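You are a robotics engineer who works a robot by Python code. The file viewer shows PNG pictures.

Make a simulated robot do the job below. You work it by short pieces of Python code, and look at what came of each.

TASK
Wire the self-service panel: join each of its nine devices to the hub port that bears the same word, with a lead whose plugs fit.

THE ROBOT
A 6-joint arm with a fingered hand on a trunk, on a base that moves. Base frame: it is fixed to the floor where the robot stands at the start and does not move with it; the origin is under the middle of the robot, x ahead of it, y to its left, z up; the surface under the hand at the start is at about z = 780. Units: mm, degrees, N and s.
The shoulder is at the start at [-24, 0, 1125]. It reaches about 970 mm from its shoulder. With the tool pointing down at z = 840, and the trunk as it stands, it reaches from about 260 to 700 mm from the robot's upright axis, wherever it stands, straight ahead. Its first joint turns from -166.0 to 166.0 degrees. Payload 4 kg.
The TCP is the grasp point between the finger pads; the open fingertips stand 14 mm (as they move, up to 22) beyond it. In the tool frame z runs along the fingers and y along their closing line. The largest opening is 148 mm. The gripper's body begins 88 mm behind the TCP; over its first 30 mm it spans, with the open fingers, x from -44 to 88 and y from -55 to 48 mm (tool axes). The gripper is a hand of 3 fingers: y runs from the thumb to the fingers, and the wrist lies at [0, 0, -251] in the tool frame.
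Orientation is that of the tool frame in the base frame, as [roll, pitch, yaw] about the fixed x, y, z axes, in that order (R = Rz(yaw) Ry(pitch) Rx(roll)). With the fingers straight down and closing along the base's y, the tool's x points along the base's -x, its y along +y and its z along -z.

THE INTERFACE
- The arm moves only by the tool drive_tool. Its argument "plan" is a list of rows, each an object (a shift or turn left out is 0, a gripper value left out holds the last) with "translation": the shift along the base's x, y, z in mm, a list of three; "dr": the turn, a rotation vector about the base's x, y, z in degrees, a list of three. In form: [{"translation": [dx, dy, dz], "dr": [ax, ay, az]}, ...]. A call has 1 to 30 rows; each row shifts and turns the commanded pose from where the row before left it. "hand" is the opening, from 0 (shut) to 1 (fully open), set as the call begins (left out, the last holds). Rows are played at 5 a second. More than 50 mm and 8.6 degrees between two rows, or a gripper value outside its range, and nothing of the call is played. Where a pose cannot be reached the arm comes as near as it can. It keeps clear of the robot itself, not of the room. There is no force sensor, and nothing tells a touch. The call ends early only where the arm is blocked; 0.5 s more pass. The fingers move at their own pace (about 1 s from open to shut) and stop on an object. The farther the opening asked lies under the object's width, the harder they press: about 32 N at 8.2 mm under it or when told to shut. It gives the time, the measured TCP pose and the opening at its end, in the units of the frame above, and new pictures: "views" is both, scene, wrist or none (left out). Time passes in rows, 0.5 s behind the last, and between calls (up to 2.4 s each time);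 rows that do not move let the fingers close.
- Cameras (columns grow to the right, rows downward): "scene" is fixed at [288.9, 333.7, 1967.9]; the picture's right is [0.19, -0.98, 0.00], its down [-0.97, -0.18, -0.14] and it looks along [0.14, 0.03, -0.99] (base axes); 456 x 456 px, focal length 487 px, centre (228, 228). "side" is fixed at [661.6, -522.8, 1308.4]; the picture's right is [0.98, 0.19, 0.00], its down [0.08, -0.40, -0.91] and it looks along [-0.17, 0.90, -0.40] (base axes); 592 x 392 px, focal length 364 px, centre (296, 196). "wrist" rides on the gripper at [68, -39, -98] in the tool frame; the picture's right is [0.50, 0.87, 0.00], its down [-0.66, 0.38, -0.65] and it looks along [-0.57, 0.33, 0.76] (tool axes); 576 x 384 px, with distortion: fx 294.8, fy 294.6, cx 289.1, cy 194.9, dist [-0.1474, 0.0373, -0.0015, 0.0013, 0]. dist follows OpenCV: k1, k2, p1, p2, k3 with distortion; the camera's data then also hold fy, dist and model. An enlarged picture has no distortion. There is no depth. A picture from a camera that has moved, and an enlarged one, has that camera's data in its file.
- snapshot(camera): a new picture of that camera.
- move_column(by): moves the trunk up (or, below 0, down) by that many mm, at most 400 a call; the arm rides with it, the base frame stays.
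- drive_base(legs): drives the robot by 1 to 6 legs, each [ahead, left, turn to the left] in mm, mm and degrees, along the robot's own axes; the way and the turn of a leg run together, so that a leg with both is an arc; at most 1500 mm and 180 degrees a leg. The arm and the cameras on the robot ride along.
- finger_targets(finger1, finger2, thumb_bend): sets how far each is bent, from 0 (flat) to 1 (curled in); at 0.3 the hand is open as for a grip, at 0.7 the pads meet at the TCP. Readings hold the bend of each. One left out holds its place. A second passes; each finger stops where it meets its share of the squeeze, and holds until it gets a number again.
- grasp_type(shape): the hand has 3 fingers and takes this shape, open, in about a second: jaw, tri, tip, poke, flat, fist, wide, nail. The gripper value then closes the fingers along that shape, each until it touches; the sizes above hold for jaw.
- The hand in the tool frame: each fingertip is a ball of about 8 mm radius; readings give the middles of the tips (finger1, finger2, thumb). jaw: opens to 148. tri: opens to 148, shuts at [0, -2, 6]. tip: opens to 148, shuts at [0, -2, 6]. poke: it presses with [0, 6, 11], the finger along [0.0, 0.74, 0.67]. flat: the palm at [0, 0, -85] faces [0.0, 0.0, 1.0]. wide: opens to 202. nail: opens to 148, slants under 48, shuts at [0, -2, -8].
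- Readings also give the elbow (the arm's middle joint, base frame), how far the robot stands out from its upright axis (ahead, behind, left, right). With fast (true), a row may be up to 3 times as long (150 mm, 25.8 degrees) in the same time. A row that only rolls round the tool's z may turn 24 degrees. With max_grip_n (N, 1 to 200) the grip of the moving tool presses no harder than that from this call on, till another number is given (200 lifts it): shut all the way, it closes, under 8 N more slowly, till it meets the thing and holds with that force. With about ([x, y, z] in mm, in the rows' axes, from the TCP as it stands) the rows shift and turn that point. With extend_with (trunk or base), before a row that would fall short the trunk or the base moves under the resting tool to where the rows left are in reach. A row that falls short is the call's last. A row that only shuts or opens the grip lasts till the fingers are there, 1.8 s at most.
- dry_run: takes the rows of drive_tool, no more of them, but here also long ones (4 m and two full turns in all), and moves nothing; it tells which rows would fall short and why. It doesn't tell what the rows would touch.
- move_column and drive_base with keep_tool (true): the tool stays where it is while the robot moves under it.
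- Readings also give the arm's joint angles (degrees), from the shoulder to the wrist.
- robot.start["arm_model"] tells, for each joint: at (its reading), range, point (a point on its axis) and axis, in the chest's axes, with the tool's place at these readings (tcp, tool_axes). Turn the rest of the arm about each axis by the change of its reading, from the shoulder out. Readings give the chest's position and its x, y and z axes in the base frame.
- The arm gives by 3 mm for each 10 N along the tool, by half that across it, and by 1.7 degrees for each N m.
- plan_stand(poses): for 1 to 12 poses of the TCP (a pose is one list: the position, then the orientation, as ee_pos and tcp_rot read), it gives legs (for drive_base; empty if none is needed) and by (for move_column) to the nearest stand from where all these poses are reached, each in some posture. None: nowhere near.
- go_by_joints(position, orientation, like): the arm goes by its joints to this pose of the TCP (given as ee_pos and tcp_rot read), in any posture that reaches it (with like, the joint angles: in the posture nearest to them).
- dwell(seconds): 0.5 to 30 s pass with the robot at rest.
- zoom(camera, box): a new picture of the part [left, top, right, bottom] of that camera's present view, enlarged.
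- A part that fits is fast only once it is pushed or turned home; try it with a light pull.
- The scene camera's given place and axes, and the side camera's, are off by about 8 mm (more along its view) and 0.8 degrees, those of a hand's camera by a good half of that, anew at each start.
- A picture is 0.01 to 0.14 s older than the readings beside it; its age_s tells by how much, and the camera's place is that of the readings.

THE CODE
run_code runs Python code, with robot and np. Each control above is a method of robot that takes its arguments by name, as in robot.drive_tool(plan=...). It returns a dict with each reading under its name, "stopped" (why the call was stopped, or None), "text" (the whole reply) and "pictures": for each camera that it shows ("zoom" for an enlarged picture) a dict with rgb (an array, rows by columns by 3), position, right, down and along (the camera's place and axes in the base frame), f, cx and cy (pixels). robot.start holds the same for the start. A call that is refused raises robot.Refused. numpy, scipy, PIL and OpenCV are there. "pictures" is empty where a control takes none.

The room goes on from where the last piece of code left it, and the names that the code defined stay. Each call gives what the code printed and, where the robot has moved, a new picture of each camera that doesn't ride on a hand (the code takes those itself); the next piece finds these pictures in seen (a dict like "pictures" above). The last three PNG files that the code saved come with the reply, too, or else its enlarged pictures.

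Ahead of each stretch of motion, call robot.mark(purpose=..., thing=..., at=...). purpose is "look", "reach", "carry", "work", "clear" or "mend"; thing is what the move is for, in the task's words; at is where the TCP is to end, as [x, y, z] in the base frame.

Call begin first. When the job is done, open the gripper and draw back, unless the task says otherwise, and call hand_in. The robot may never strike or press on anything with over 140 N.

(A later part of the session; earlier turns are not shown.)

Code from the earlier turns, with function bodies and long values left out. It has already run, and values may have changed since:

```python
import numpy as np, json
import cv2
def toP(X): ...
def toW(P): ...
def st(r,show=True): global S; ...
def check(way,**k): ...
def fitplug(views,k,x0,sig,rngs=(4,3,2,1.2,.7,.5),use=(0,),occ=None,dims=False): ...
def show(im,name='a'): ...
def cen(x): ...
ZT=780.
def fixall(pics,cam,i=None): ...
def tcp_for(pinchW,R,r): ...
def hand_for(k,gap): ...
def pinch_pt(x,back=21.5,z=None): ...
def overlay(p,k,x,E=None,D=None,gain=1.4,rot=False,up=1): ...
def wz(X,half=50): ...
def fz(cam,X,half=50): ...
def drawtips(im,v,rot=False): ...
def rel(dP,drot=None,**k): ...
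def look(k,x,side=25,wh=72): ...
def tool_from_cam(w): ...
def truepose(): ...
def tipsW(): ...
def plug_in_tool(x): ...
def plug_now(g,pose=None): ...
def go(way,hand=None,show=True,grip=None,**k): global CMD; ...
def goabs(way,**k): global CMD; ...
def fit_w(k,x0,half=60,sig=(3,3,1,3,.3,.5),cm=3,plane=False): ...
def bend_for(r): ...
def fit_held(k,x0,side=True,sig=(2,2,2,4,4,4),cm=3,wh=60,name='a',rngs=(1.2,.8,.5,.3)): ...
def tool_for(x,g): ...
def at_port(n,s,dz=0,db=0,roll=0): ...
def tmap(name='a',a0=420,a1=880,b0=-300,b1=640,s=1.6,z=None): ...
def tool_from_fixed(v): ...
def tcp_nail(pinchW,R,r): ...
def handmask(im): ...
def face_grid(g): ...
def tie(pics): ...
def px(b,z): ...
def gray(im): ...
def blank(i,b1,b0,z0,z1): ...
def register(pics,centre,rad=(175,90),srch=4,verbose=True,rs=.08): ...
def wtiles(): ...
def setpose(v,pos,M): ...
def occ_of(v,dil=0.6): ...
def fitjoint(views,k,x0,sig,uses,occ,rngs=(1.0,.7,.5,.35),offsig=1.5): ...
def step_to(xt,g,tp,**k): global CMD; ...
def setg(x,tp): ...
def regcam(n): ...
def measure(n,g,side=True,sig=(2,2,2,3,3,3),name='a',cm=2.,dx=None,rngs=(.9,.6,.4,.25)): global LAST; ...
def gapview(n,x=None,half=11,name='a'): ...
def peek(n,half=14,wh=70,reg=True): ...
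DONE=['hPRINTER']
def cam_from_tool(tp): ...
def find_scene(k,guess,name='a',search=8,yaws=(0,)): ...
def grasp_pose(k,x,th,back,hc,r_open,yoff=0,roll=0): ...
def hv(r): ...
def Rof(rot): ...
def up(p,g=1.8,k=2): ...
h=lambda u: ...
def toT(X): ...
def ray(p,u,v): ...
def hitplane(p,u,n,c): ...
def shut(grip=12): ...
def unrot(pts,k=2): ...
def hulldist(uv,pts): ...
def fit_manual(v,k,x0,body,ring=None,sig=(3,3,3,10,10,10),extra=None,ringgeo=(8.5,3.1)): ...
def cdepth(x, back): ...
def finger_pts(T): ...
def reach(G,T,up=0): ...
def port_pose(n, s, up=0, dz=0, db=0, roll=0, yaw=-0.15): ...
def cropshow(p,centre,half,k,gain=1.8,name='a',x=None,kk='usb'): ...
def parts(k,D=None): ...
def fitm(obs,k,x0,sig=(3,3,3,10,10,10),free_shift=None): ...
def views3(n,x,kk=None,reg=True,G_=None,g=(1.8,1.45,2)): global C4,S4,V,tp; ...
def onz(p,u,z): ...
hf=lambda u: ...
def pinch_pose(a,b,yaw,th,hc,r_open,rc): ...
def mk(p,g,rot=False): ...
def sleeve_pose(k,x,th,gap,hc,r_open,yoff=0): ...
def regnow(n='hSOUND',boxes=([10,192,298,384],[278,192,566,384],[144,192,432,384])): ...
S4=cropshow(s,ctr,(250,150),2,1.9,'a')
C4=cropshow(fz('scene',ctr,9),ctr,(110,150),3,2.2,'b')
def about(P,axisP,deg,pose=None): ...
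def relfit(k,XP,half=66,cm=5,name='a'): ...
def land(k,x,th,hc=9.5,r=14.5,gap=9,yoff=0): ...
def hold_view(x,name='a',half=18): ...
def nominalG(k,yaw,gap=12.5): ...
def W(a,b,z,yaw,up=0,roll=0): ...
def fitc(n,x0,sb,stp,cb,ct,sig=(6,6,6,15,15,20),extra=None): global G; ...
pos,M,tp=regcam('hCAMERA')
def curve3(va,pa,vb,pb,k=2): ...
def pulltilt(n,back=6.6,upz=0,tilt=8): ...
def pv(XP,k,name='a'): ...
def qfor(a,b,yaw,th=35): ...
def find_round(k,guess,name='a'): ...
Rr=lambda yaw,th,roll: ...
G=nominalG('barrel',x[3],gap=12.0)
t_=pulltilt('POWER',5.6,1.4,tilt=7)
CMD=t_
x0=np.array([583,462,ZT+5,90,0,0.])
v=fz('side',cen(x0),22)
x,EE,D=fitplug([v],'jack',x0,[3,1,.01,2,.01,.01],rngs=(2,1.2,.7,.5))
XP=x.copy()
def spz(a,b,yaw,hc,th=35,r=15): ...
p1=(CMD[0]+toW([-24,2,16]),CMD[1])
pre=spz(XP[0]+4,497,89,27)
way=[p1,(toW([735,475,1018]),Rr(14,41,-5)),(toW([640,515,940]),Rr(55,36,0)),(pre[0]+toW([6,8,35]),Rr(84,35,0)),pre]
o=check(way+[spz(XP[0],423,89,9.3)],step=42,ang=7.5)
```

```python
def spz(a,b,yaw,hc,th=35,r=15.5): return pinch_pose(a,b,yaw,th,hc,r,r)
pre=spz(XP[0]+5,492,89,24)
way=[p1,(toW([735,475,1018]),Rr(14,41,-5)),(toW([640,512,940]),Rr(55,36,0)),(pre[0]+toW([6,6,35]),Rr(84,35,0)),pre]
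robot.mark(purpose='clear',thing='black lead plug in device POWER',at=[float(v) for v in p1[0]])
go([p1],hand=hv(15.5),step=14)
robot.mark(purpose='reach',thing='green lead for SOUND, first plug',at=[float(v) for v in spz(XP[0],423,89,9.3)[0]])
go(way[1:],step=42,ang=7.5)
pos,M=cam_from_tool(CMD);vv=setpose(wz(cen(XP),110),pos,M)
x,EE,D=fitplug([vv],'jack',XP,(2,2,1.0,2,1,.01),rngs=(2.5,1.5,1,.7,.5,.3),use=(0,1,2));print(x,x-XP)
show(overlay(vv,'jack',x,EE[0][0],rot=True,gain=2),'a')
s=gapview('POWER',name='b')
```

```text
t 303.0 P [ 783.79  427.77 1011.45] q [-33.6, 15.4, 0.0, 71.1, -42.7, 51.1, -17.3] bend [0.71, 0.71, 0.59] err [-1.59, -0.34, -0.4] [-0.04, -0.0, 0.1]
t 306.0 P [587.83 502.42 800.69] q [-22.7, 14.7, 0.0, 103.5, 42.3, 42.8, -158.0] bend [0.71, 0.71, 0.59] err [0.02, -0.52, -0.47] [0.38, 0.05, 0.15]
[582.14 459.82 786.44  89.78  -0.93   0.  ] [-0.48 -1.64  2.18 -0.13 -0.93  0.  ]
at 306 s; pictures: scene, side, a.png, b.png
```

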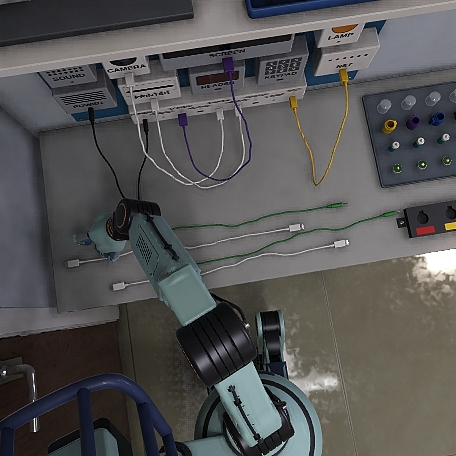

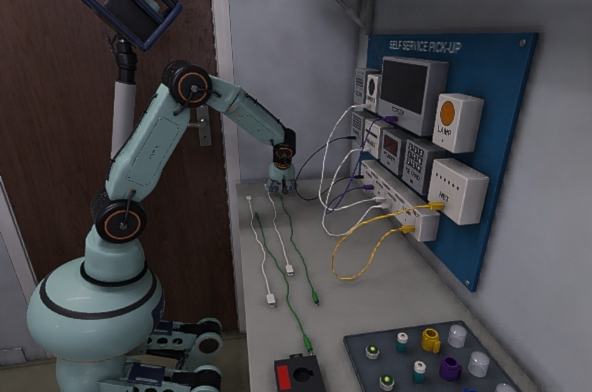

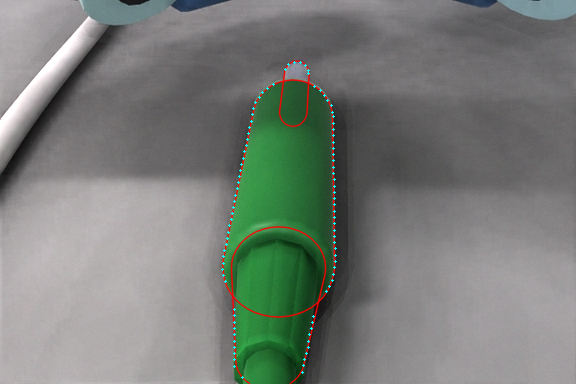

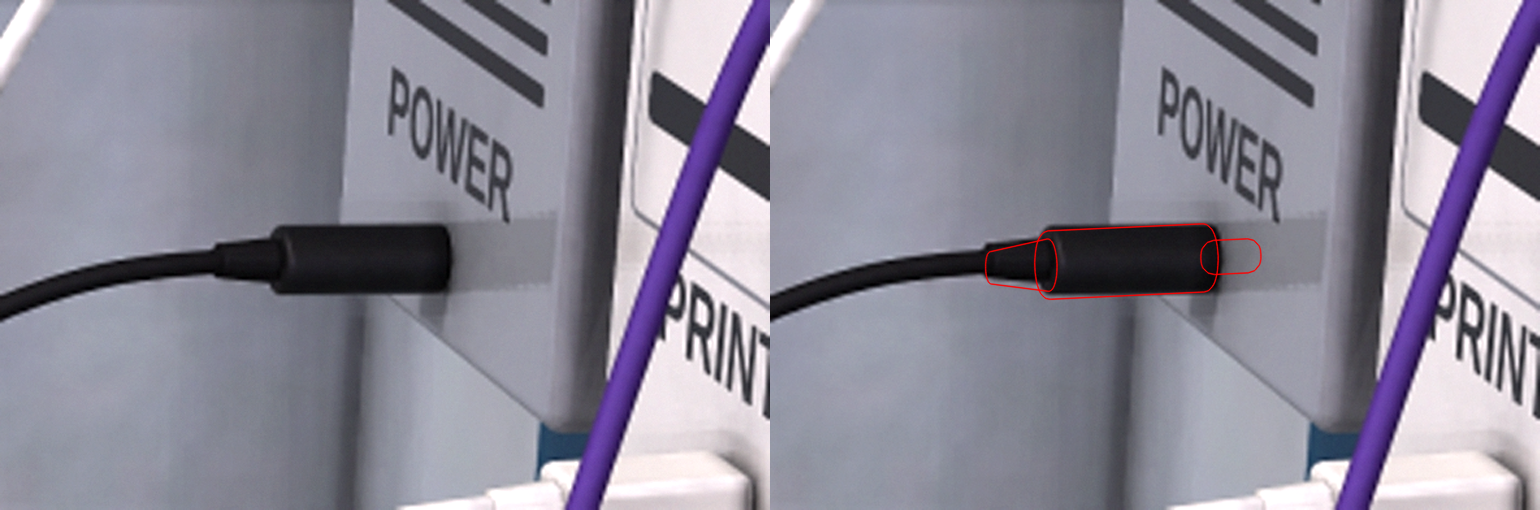

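```python
XP=np.array([582.3,461.5,ZT+5,89.8,0,0])
w=[spz(587.3,489,89.3,12),spz(586.8,486,89.3,9.7),spz(582.8,474,89.5,9.6),spz(582.3,455,89.5,9.6),spz(582.2,420.3,89.5,9.3)]
go(w,step=8,ang=3.5)
pv(XP,'jack');tmap('b',480,700,280,620,4)
```

```text
t 308.9 P [579.78 431.74 787.14] q [-14.0, 12.3, 0.0, 109.5, 45.8, 45.8, -169.6] bend [0.71, 0.71, 0.59] err [-2.51, 0.5, 0.68] [0.3, 0.07, 0.21]
f2-f1 26.7 f2-th 26.2 f1-th 26.2 [-2.51  0.5   0.68]
at 309 s; pictures: scene, side, a.png, b.png
```

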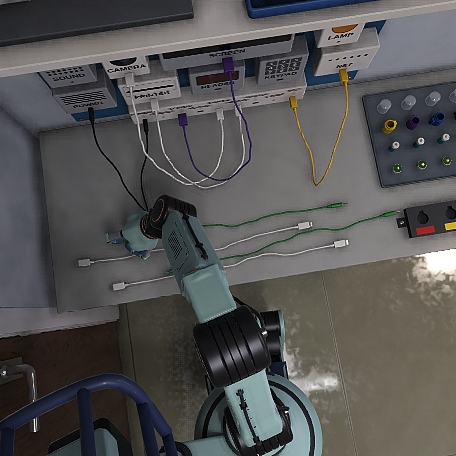

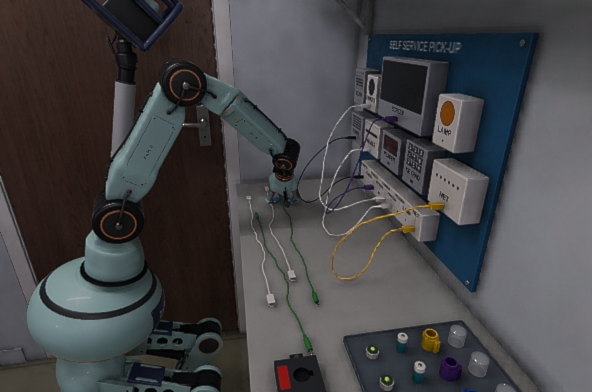

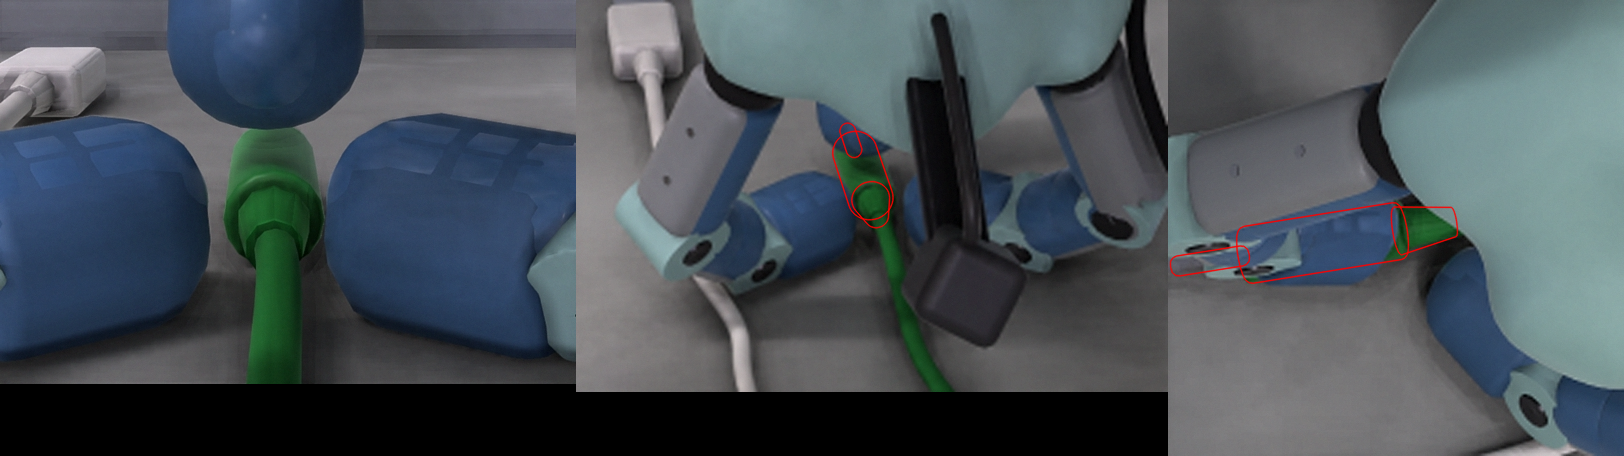

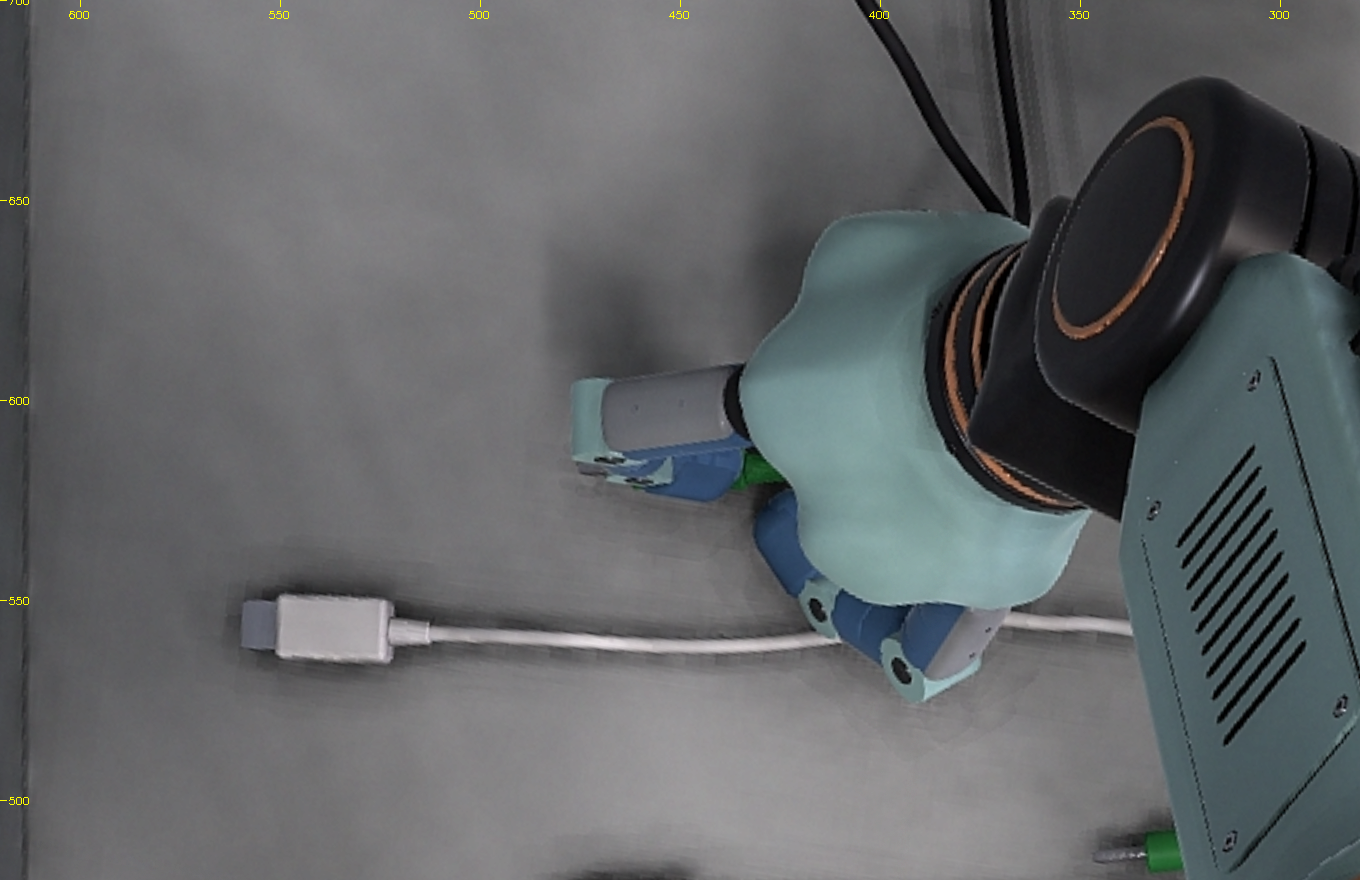

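```python
shut(12)
pv(XP,'jack')
```

```text
t 309.6 tips [[9.1, 5.0, -7.3], [-7.0, 3.6, -7.5], [0.1, -11.3, -8.1]] [0.73, 0.74, 0.62] None
f2-f1 16.2 f2-th 16.5 f1-th 18.6 [-2.47  0.69  0.58]
at 310 s; pictures: scene, side, a.png
```

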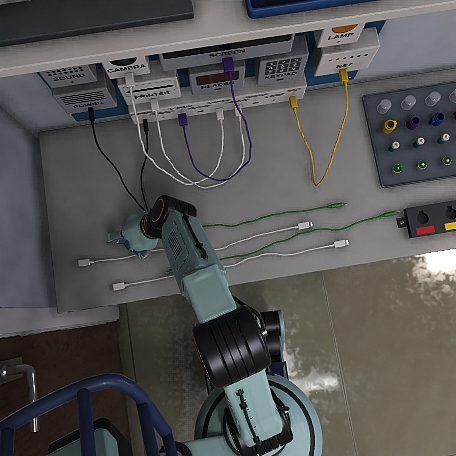

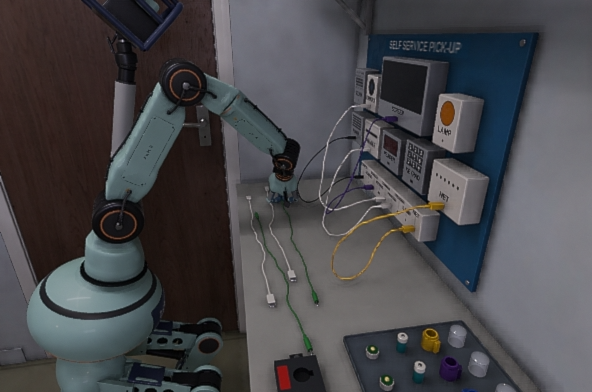

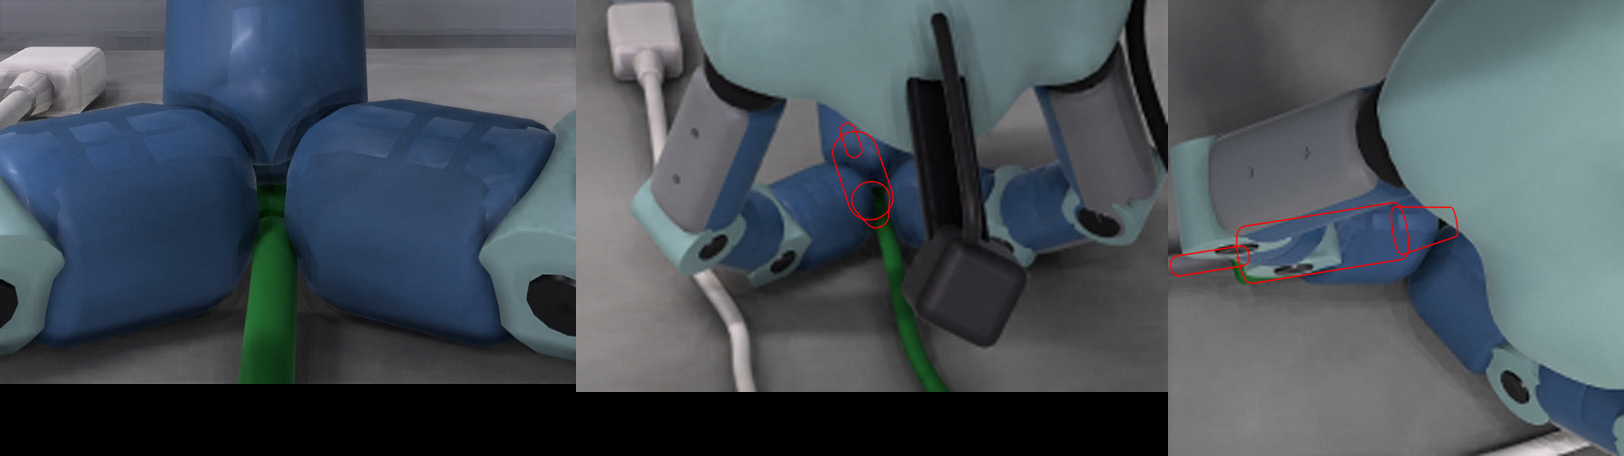

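```python
G=nominalG('jack',89.5,gap=11.5)
robot.mark(purpose='carry',thing='green lead, first plug to hub port SOUND',at=[float(v) for v in tool_for(port_pose('hSOUND',16),G)[0]])
rel([0,1,22],step=9)
hold_view(plug_now(G,CMD));T=np.array(S['fingertips']);print(T.tolist())
```

```text
t 311.0 P [581.09 432.89 808.13] q [-14.3, 10.3, 0.0, 108.4, 43.8, 47.7, -166.3] bend [0.73, 0.76, 0.63] err [-1.2, 0.65, -0.33] [0.2, 0.07, 0.22]
[[7.8, 5.4, -6.9], [-5.2, 2.5, -10.3], [0.3, -9.6, -7.9]]
at 311 s; pictures: scene, side, a.png
```

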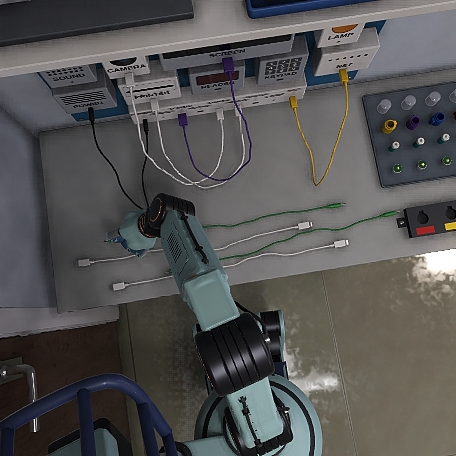

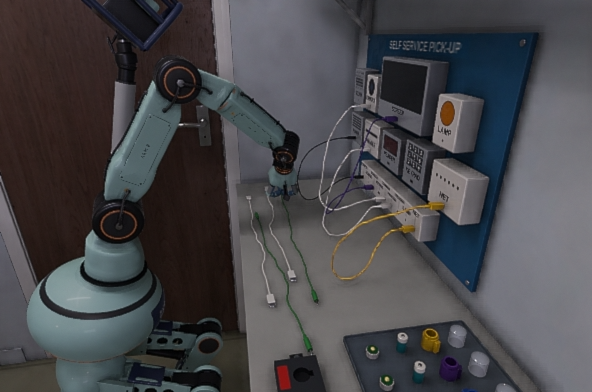

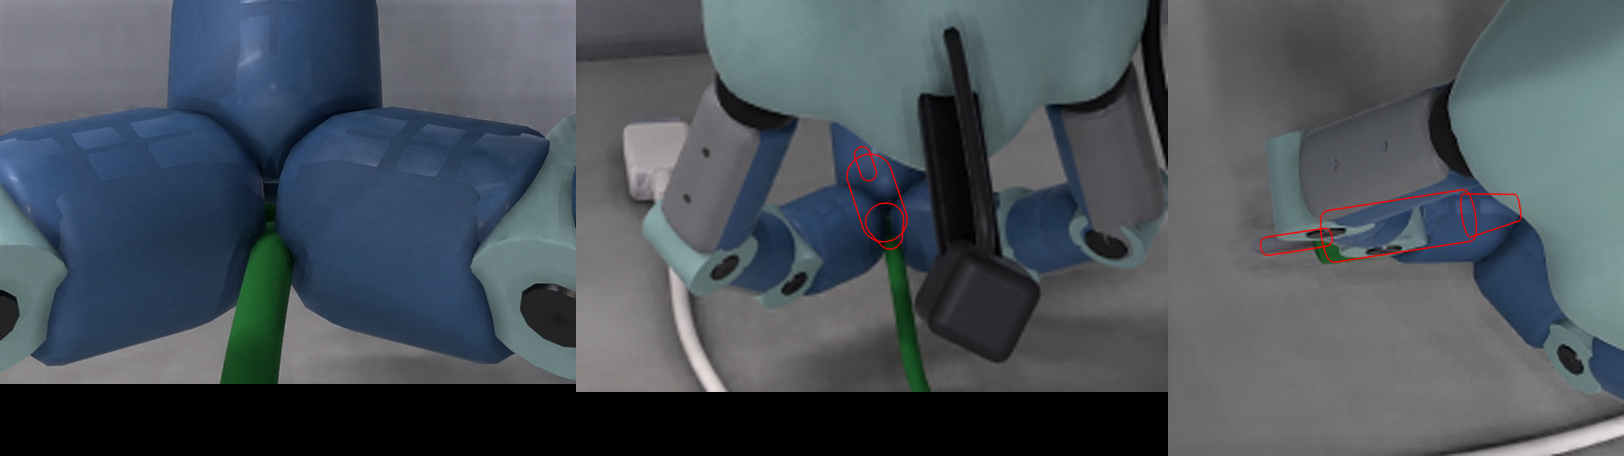

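```python
vs=robot.zoom(camera='side',box=[270,95,400,245])['pictures']['zoom'];vc=robot.zoom(camera='scene',box=[80,70,260,250])['pictures']['zoom']
vs=fixall([vs],'side')[0] if False else vs
a=up(vs,2.0,2);b=up(vc,1.7,2);print(a.shape,b.shape)
show(a,'a');show(b,'b')
```

```text
(784, 1184, 3) (912, 912, 3)
at 311 s; pictures: a.png, b.png
```

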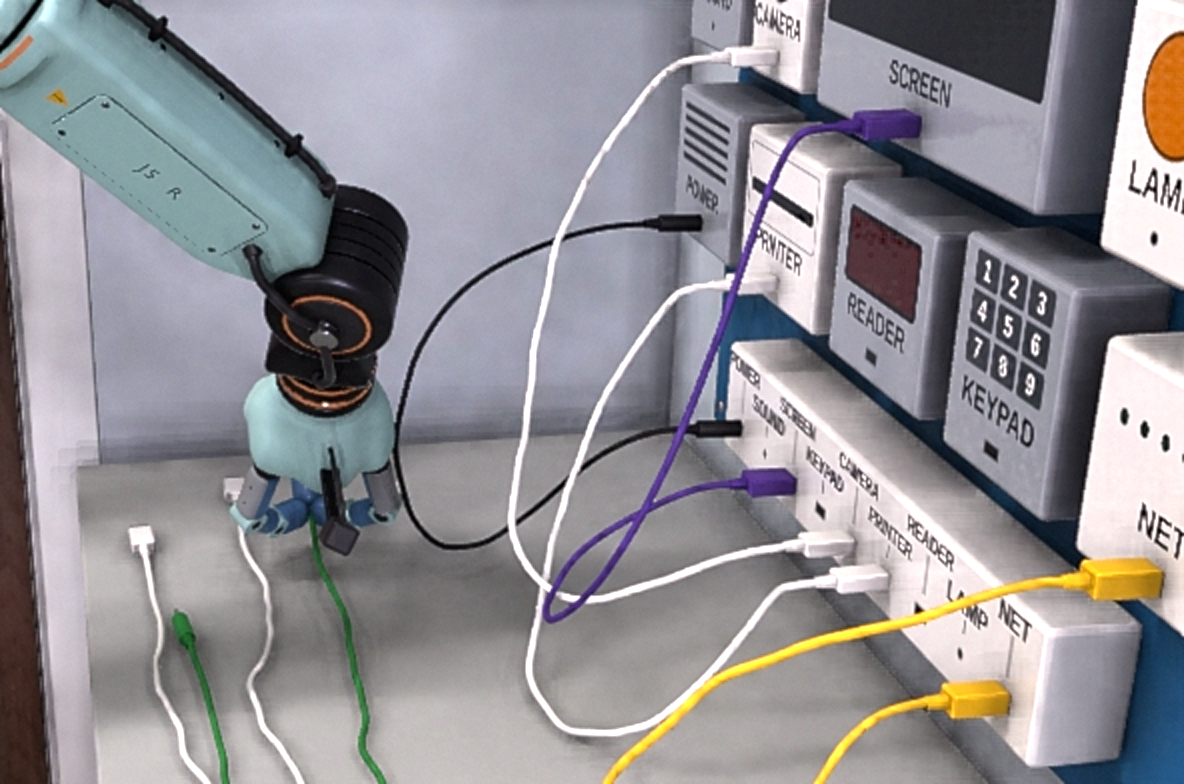

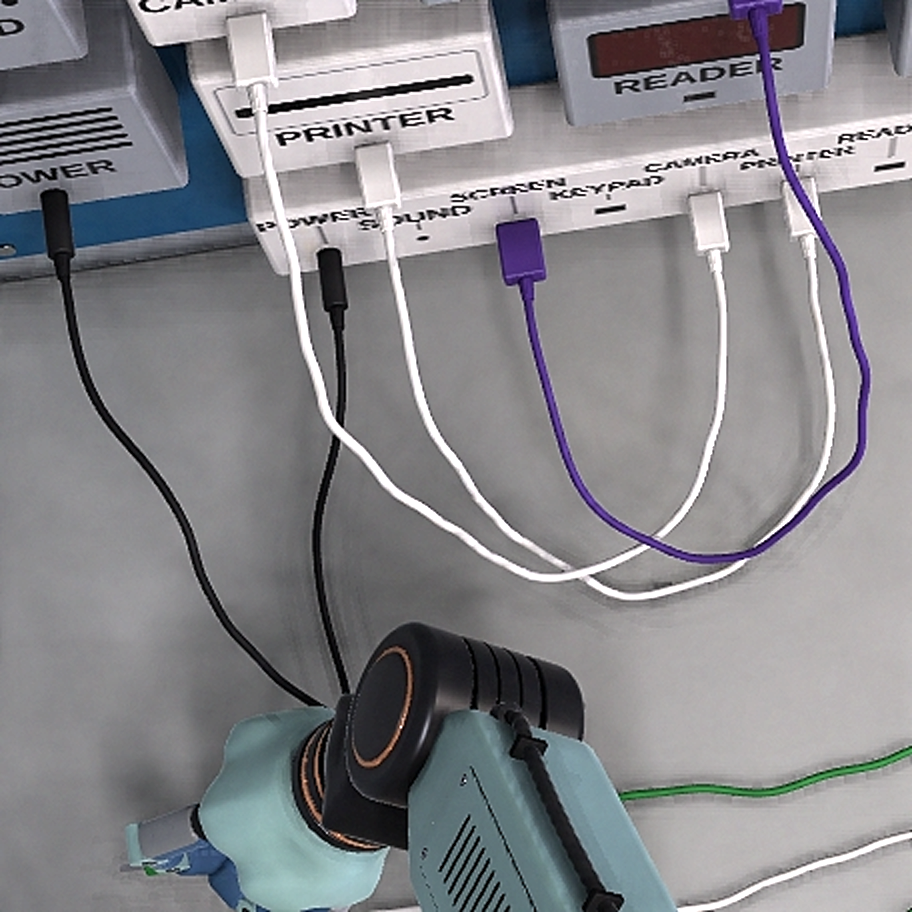

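```python
vs2=fixall([vs],'side')[0];vc2=fixall([vc],'scene')[0]
np.set_printoptions(precision=0)
CB={}
CB['blackL']=curve3(vc2,[(65,280),(85,375),(125,445),(180,515),(205,585),(245,645),(310,700)],vs2,[(650,224),(600,230),(550,243),(500,266),(450,305),(420,345),(402,400),(397,450)])
CB['blackR']=curve3(vc2,[(339,330),(340,400),(328,470),(318,540),(322,600),(343,690)],vs2,[(685,430),(640,438),(590,464),(550,497),(510,528),(470,546),(440,545),(412,515)])
CB['L1']=curve3(vc2,[(391,240),(403,320),(420,400),(450,460),(495,515),(545,555),(590,585),(640,597),(720,575),(790,520),(825,450),(828,370),(813,270)],vs2,[(725,285),(690,290),(660,310),(625,360),(595,420),(570,480),(552,545),(540,610),(530,670),(540,705),(570,730),(620,733),(665,718),(710,678),(745,632),(775,597),(815,582)])
CB['L3']=curve3(vc2,[(262,115),(285,220),(305,340),(335,425),(390,485),(450,530),(510,570),(560,578),(630,558),(690,505),(718,420),(720,290)],vs2,[(725,57),(680,65),(645,95),(605,145),(570,210),(545,290),(530,380),(518,460),(512,520),(525,565),(560,595),(600,600),(660,583),(720,560),(790,547)])
CB['pur']=curve3(vc2,[(530,300),(545,380),(570,470),(620,525),(680,553),(740,557),(800,520),(855,465),(864,385),(845,270),(790,180),(763,40)],vs2,[(735,484),(690,490),(640,512),(590,542),(558,578),(546,612),(560,618),(590,592),(630,540),(670,460),(710,360),(745,260),(780,170),(805,133),(850,126)])
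for k_,v_ in CB.items(): print(k_,[tuple(int(z) for z in r) for r in v_])
np.set_printoptions(precision=2)
```

```text
blackL [(801, 425, 994, 0), (760, 423, 991, 0), (729, 411, 987, 0), (697, 393, 980, 0), (671, 390, 962, 0), (648, 381, 939, 0), (630, 363, 893, 0)]
blackR [(801, 327, 890, 0), (771, 332, 882, 0), (745, 344, 861, 0), (720, 357, 833, 0), (696, 362, 813, 0), (650, 358, 817, 0)]
L1 [(797, 288, 993, 0), (850, 308, 761, 0), (745, 291, 937, 0), (727, 284, 903, 0), (710, 270, 864, 0), (696, 251, 829, 0), (686, 233, 798, 0), (677, 210, 794, 0), (684, 169, 784, 0), (671, 138, 917, 0), (682, 122, 977, 0), (702, 119, 1020, 0), (795, 106, 887, 0)]
L3 [(801, 318, 1118, 0), (766, 317, 1102, 0), (735, 322, 1057, 0), (716, 321, 1009, 0), (702, 307, 961, 0), (690, 288, 919, 0), (680, 267, 874, 0), (672, 244, 874, 1), (667, 211, 912, 0), (703, 179, 852, 0), (737, 160, 869, 0), (705, 162, 1121, 0)]
pur [(801, 237, 889, 0), (764, 237, 883, 0), (725, 232, 867, 0), (698, 213, 855, 0), (684, 187, 840, 0), (673, 160, 856, 0), (676, 132, 896, 0), (688, 106, 926, 0), (718, 98, 945, 0), (740, 106, 1029, 0), (762, 125, 1074, 0), (800, 130, 1118, 0)]
at 311 s; pictures: none, as the robot has not moved
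```

```python
way=[W(587,432,862,65),W(610,341,901,15,0,-6),W(700,326,908,0,0,-12),W(775,303,902,0,0,-14),tool_for(port_pose('hSOUND',18,0,dz=6,roll=-14),G)]
o=check(way,step=26,ang=6);np.set_printoptions(precision=1);print(o[::2]);np.set_printoptions(precision=2)
if o[:,6].max()<1 and abs(o[:,2:6]).max()<170 and abs(o[:,4]).min()>8 and abs(np.diff(o[:,3])).max()<25:
    go(way,step=26,ang=6)
    x=views3('hSOUND',None,G_=G,g=(2.2,2.2,2));print(S['fingertips'])
```

```text
[[ -14.2    8.3  110.    43.7   46.2 -163.4    0.   581.1  428.9  816.8  572.1  285.2 1022.4]
 [ -14.4    1.6  114.6   43.5   41.2 -152.9    0.   577.2  416.3  845.1  540.5  277.1 1050.7]
 [ -15.3   -3.9  118.6   41.1   35.3 -140.6    0.   573.8  403.1  864.4  510.4  274.  1070.1]
 [ -17.2   -8.8  122.5   33.3   28.2 -123.7    0.   570.4  386.4  876.5  480.6  276.  1083.2]
 [ -19.5  -12.7  125.3   17.4   22.8  -99.2    0.   568.4  366.9  886.2  456.1  280.1 1093.2]
 [ -22.6  -14.9  126.6   -7.7   21.1  -65.3    0.   569.6  348.8  893.9  439.9  289.3 1100.4]
 [ -26.4  -14.9  126.   -32.1   25.   -31.9    0.   575.9  336.   900.1  434.4  306.7 1105.3]
 [ -29.6  -10.7  120.9  -44.9   32.9  -12.6    0.   599.6  331.8  905.3  453.5  334.4 1109.3]
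 [ -29.2   -1.6  109.3  -48.3   40.8   -6.5    0.   656.6  328.7  909.   511.7  363.5 1110.9]
 [ -25.8    4.5  100.9  -46.9   42.2  -10.2    0.   704.3  316.6  907.5  560.4  362.6 1107.9]
 [ -21.9   10.    93.2  -44.    41.7  -16.5    0.   750.   300.9  902.4  606.1  350.7 1101.9]
 [ -18.6   13.3   88.7  -41.1   40.4  -21.2    0.   778.4  282.9  896.4  634.5  333.  1095.9]]
t 316.0 P [776.74 282.92 897.02] q [-18.6, 13.1, 0.0, 88.8, -41.0, 40.2, -21.6] bend [0.74, 0.76, 0.63] err [-1.65, -0.01, 0.62] [0.02, 0.0, 0.44]
register 37 shift [1.19, -1.03, -0.12] rot [-0.02, -0.03, 0.02] res 0.029 out 0
assumed [808.55 281.7  895.81   0.27   0.02 -13.97] tip-port [-18.44  -0.76   6.57]
[[7.8, 5.4, -6.9], [-4.4, 3.5, -9.6], [0.3, -9.6, -7.9]]
at 316 s; pictures: scene, side, b.png, a.png
```

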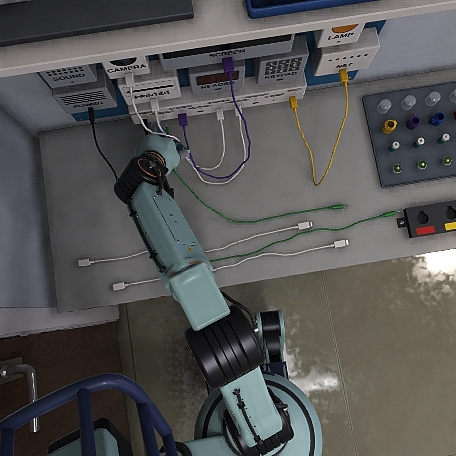

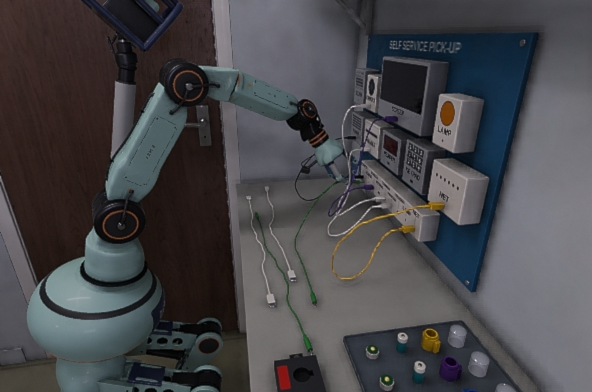

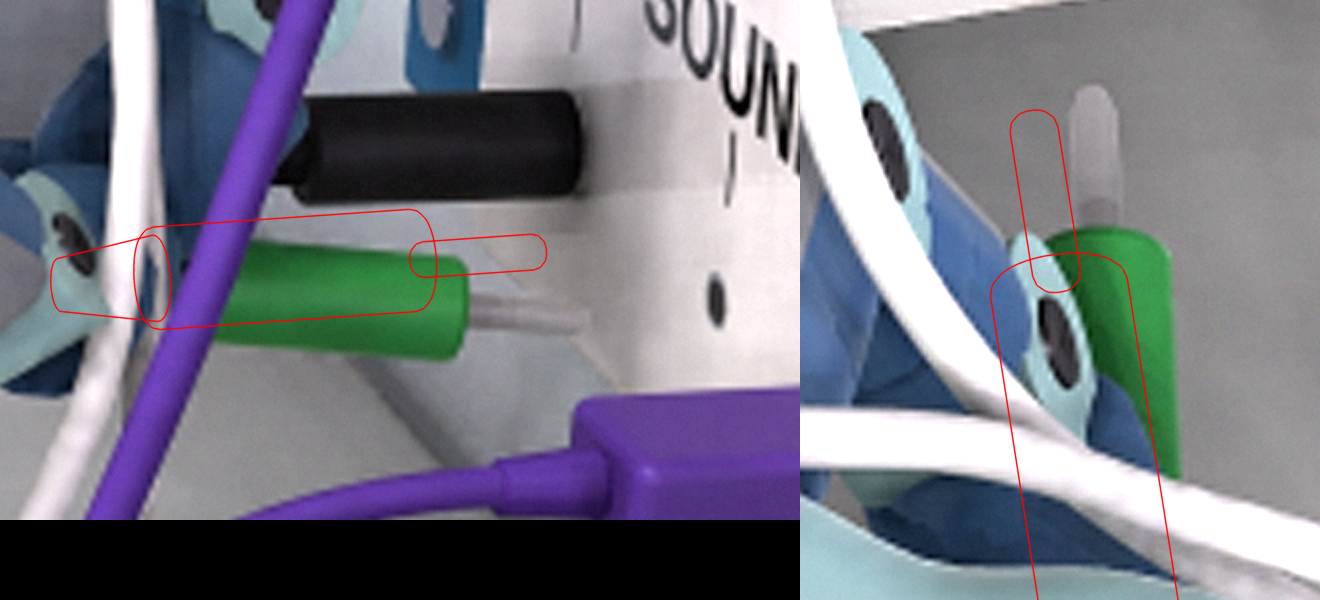

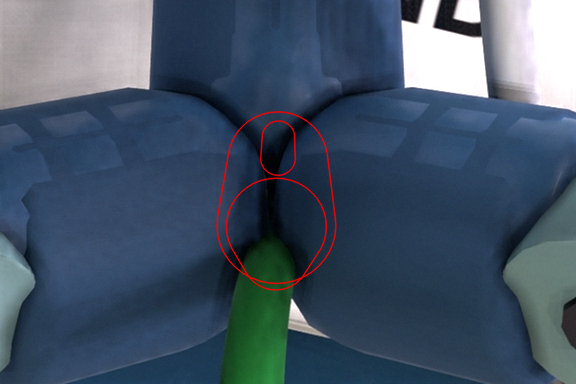

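```python
x=fitc('hSOUND',x+[2,-3,-4,-6,-7,0],[(265,241),(350,249),(440,257),(468,305),(440,360),(340,354),(230,344)],
 [(490,295),(550,302),(490,329),(550,334)],
 [(1171,270),(1175,350),(1181,460),(1080,230),(1140,232)],[(1069,130),(1072,200),(1118,130),(1122,200),(1093,86)],sig=(6,6,6,15,15,.01))
im=np.zeros((600,1320,3),np.uint8);im[:520,:800]=overlay(S4,'jack',x,gain=2.0);im[:,800:]=overlay(C4,'jack',x,gain=2.0);show(im,'b')
vs=robot.zoom(camera='side',box=[290,95,400,245])['pictures']['zoom'];vc=robot.zoom(camera='scene',box=[100,60,260,220])['pictures']['zoom']
a=up(vs,1.9,2)[:,200:984];b=cv2.resize(up(vc,1.6,2),(784,784));show(np.concatenate([a,b],1),'a')
```

```text
fit [811.25 278.59 891.58  -4.56  -6.86 -13.97  -0.05   0.02  -0.    -0.06] sd [0.3  0.32 0.38 0.54 0.58 0.01] 
 res [1.0, 0.4, 0.0, -0.1, 0.1, 0.9, 0.2, -0.2, -1.0, -0.4, -0.3, 0.2, 0.1, -0.0, -0.7, -0.0, 0.2, 0.4, 0.1, 0.1, 2.5]
tips [[-42.0, 8.4, 3.7], [-36.4, 1.0, 12.3], [-42.5, -8.4, 3.9]] theta_eff 42.8 knuckles [-27.2 -29.1]
tip end - port [-15.87  -4.92   0.84]
at 316 s; pictures: b.png, a.png
```

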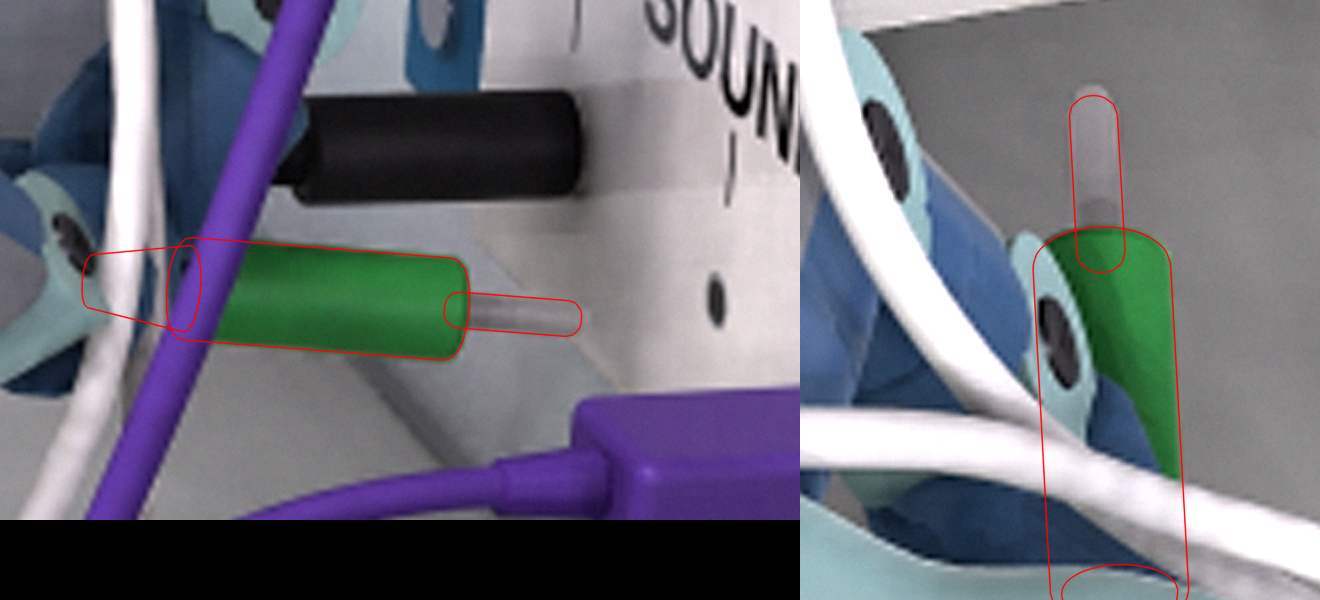

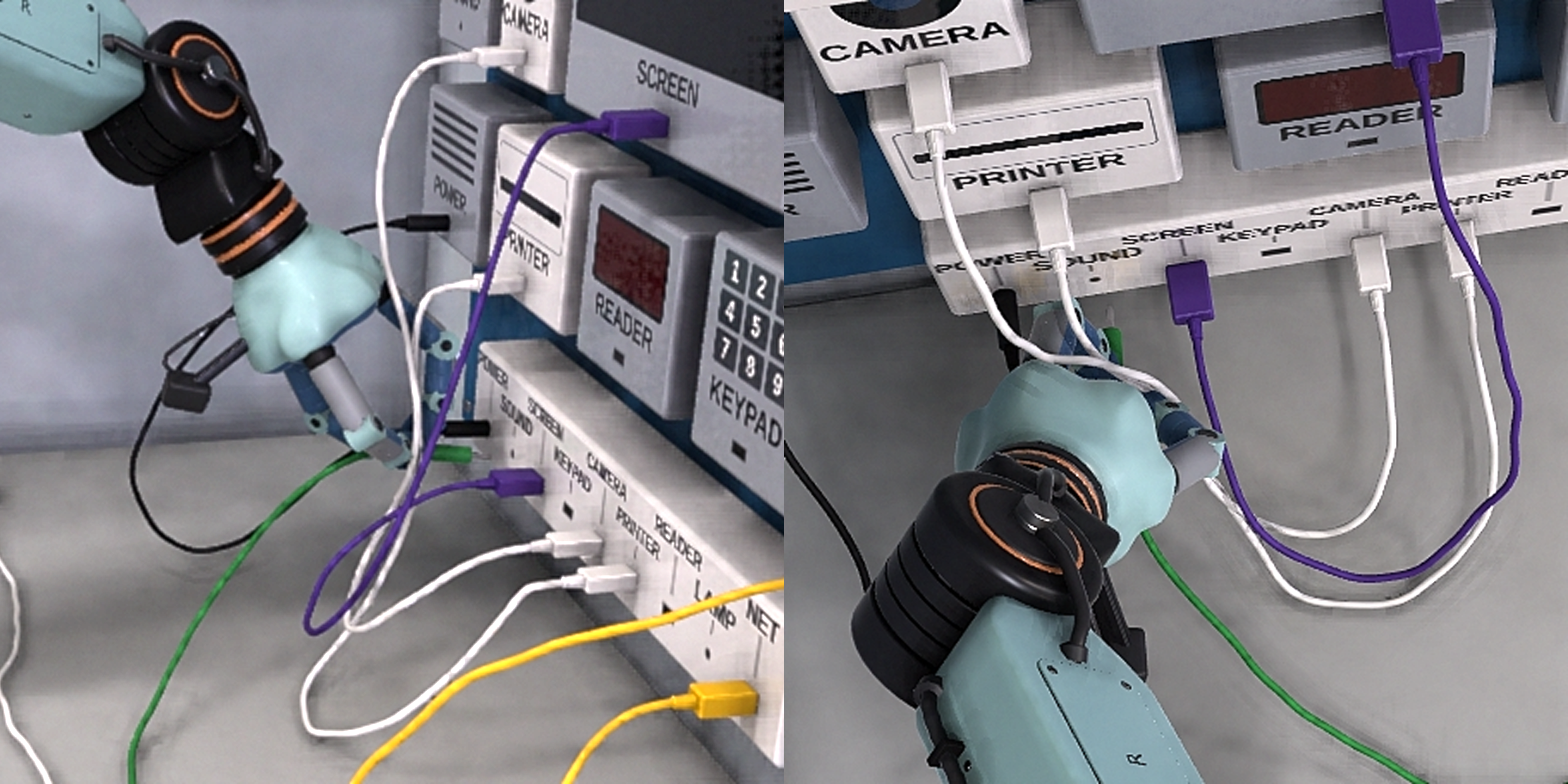

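```python
robot.mark(purpose='work',thing='green lead plug into hub port SOUND',at=[float(v) for v in tool_for(port_pose('hSOUND',-12.5,roll=-6),G)[0]])
step_to(port_pose('hSOUND',3.2,0,roll=-7),G,tp,step=4,ang=2.5)
x=views3('hSOUND',None,G_=G,g=(2.0,2.0,2));print(S['fingertips'])
```

```text
t 317.7 P [789.7  285.04 889.85] q [-15.2, 11.0, 0.0, 96.0, -44.0, 23.6, -17.2] bend [0.74, 0.76, 0.63] err [-0.22, 1.97, -0.79] [-0.05, -0.32, 0.07]
register 35 shift [0.48, -0.82, 0.68] rot [-0.02, 0.05, 0.04] res 0.019 out 0
assumed [824.05 283.88 889.37  -0.04   0.33  -7.01] tip-port [-2.94  1.35  0.2 ]
[[7.8, 5.4, -6.9], [-4.4, 3.5, -9.6], [0.3, -9.6, -7.9]]
at 318 s; pictures: scene, side, b.png, a.png
```

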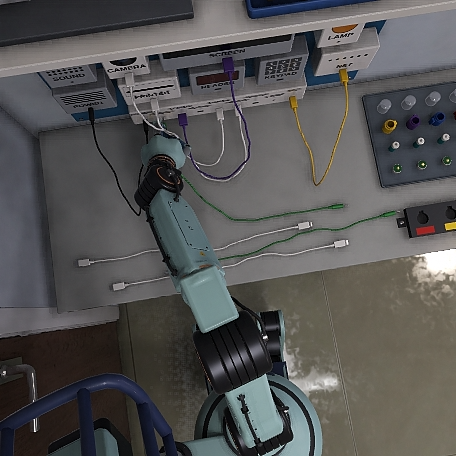

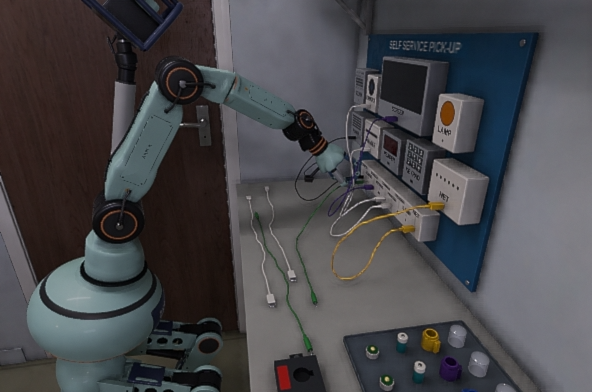

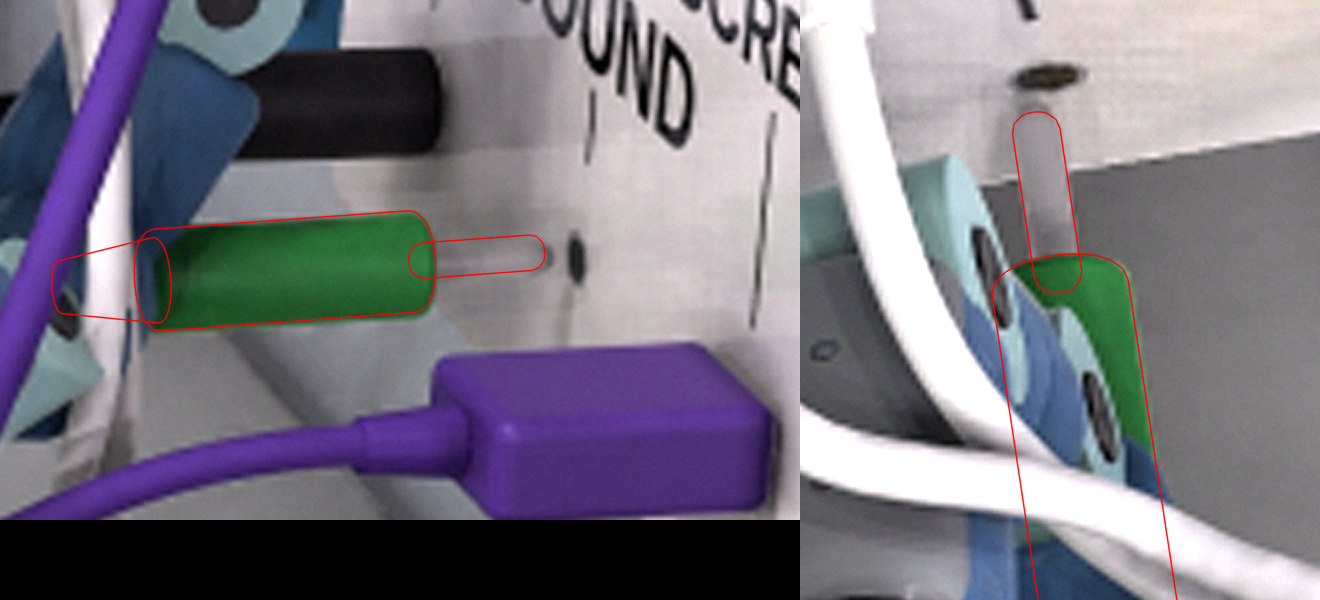

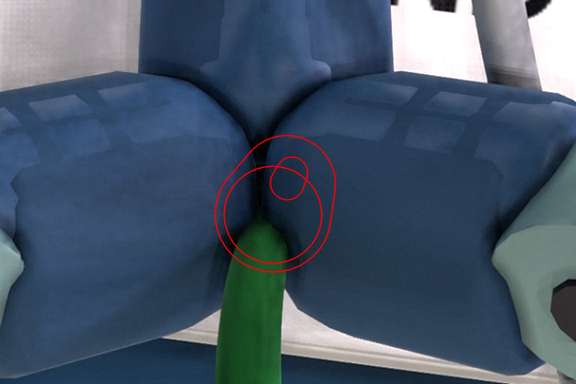

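```python
CMD=tp
rel([1.3,-1.35,0.0],step=3)
x=views3('hSOUND',None,G_=G,g=(2.0,2.0,2))
```

```text
t 318.4 P [789.56 282.93 889.7 ] q [-15.0, 11.2, 0.0, 95.8, -43.7, 23.7, -17.6] bend [0.74, 0.76, 0.63] err [-1.92, -0.05, -0.87] [0.0, 0.18, -0.25]
register 33 shift [1.94, -0.78, 0.09] rot [-0.02, 0.05, -0.11] res 0.031 out 0
assumed [825.37 281.72 888.53  -0.22   0.17  -7.11] tip-port [-1.62 -0.85 -0.67]
at 318 s; pictures: scene, side, b.png, a.png
```

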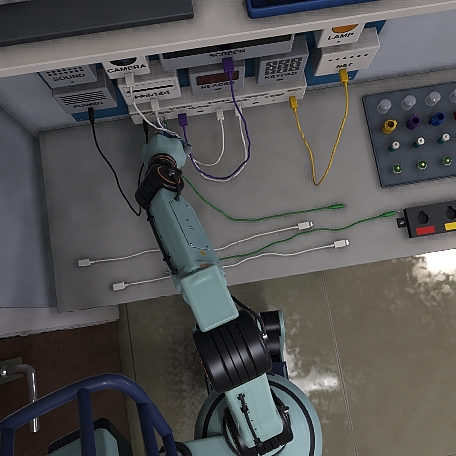

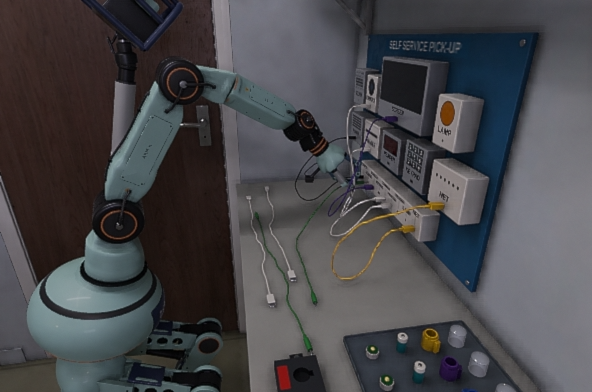

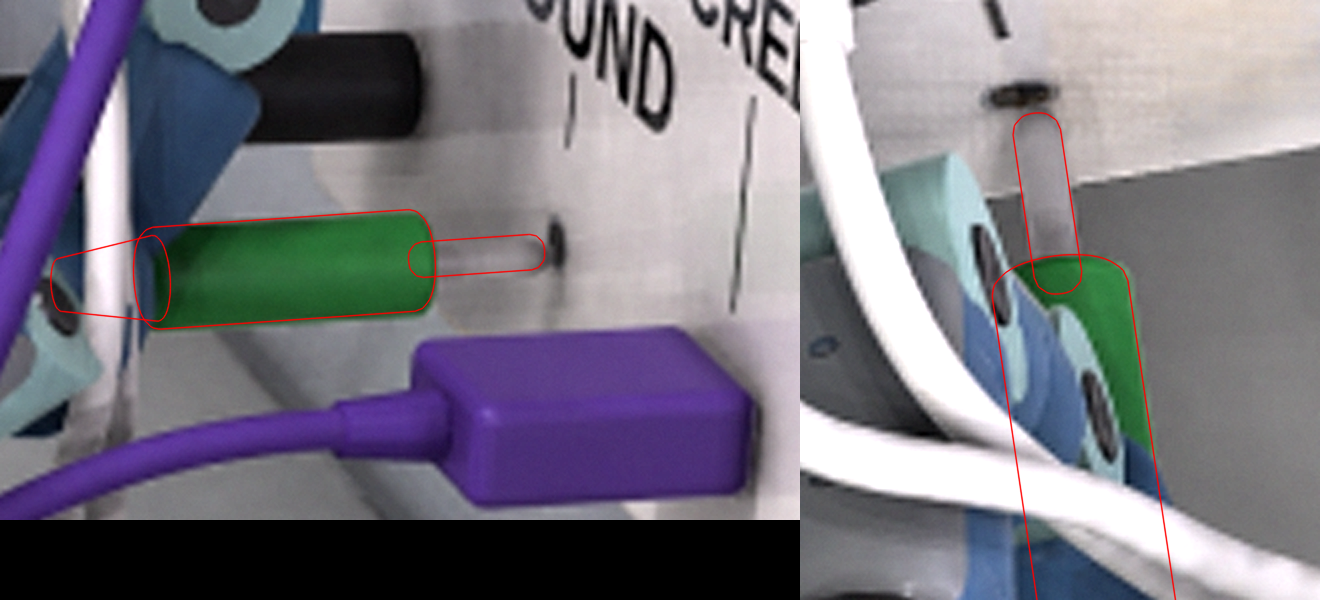

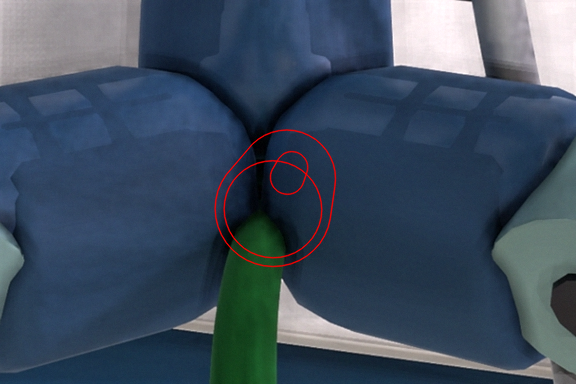

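```python
CMD=tp
go([(CMD[0]+toW([0.5,0.55,0.65]),CMD[1]),(CMD[0]+toW([5.2,0.55,0.55]),CMD[1])],step=2.5)
x=views3('hSOUND',None,G_=G,g=(2.0,2.0,2));print(S['fingertips'])
```

```text
t 319.5 P [794.55 285.06 890.82] q [-15.0, 11.8, 0.0, 94.6, -42.7, 24.1, -18.7] bend [0.74, 0.76, 0.63] err [-2.15, 2.23, 0.43] [0.02, -0.08, -0.03]
register 35 shift [1.16, -1.86, 0.18] rot [-0.04, 0.02, -0.04] res 0.025 out 0
assumed [829.59 282.7  889.86  -0.22   0.3   -7.13] tip-port [2.6  0.13 0.68]
[[7.8, 5.4, -6.9], [-4.4, 3.5, -9.6], [0.3, -9.6, -7.9]]
at 319 s; pictures: scene, side, b.png, a.png
```

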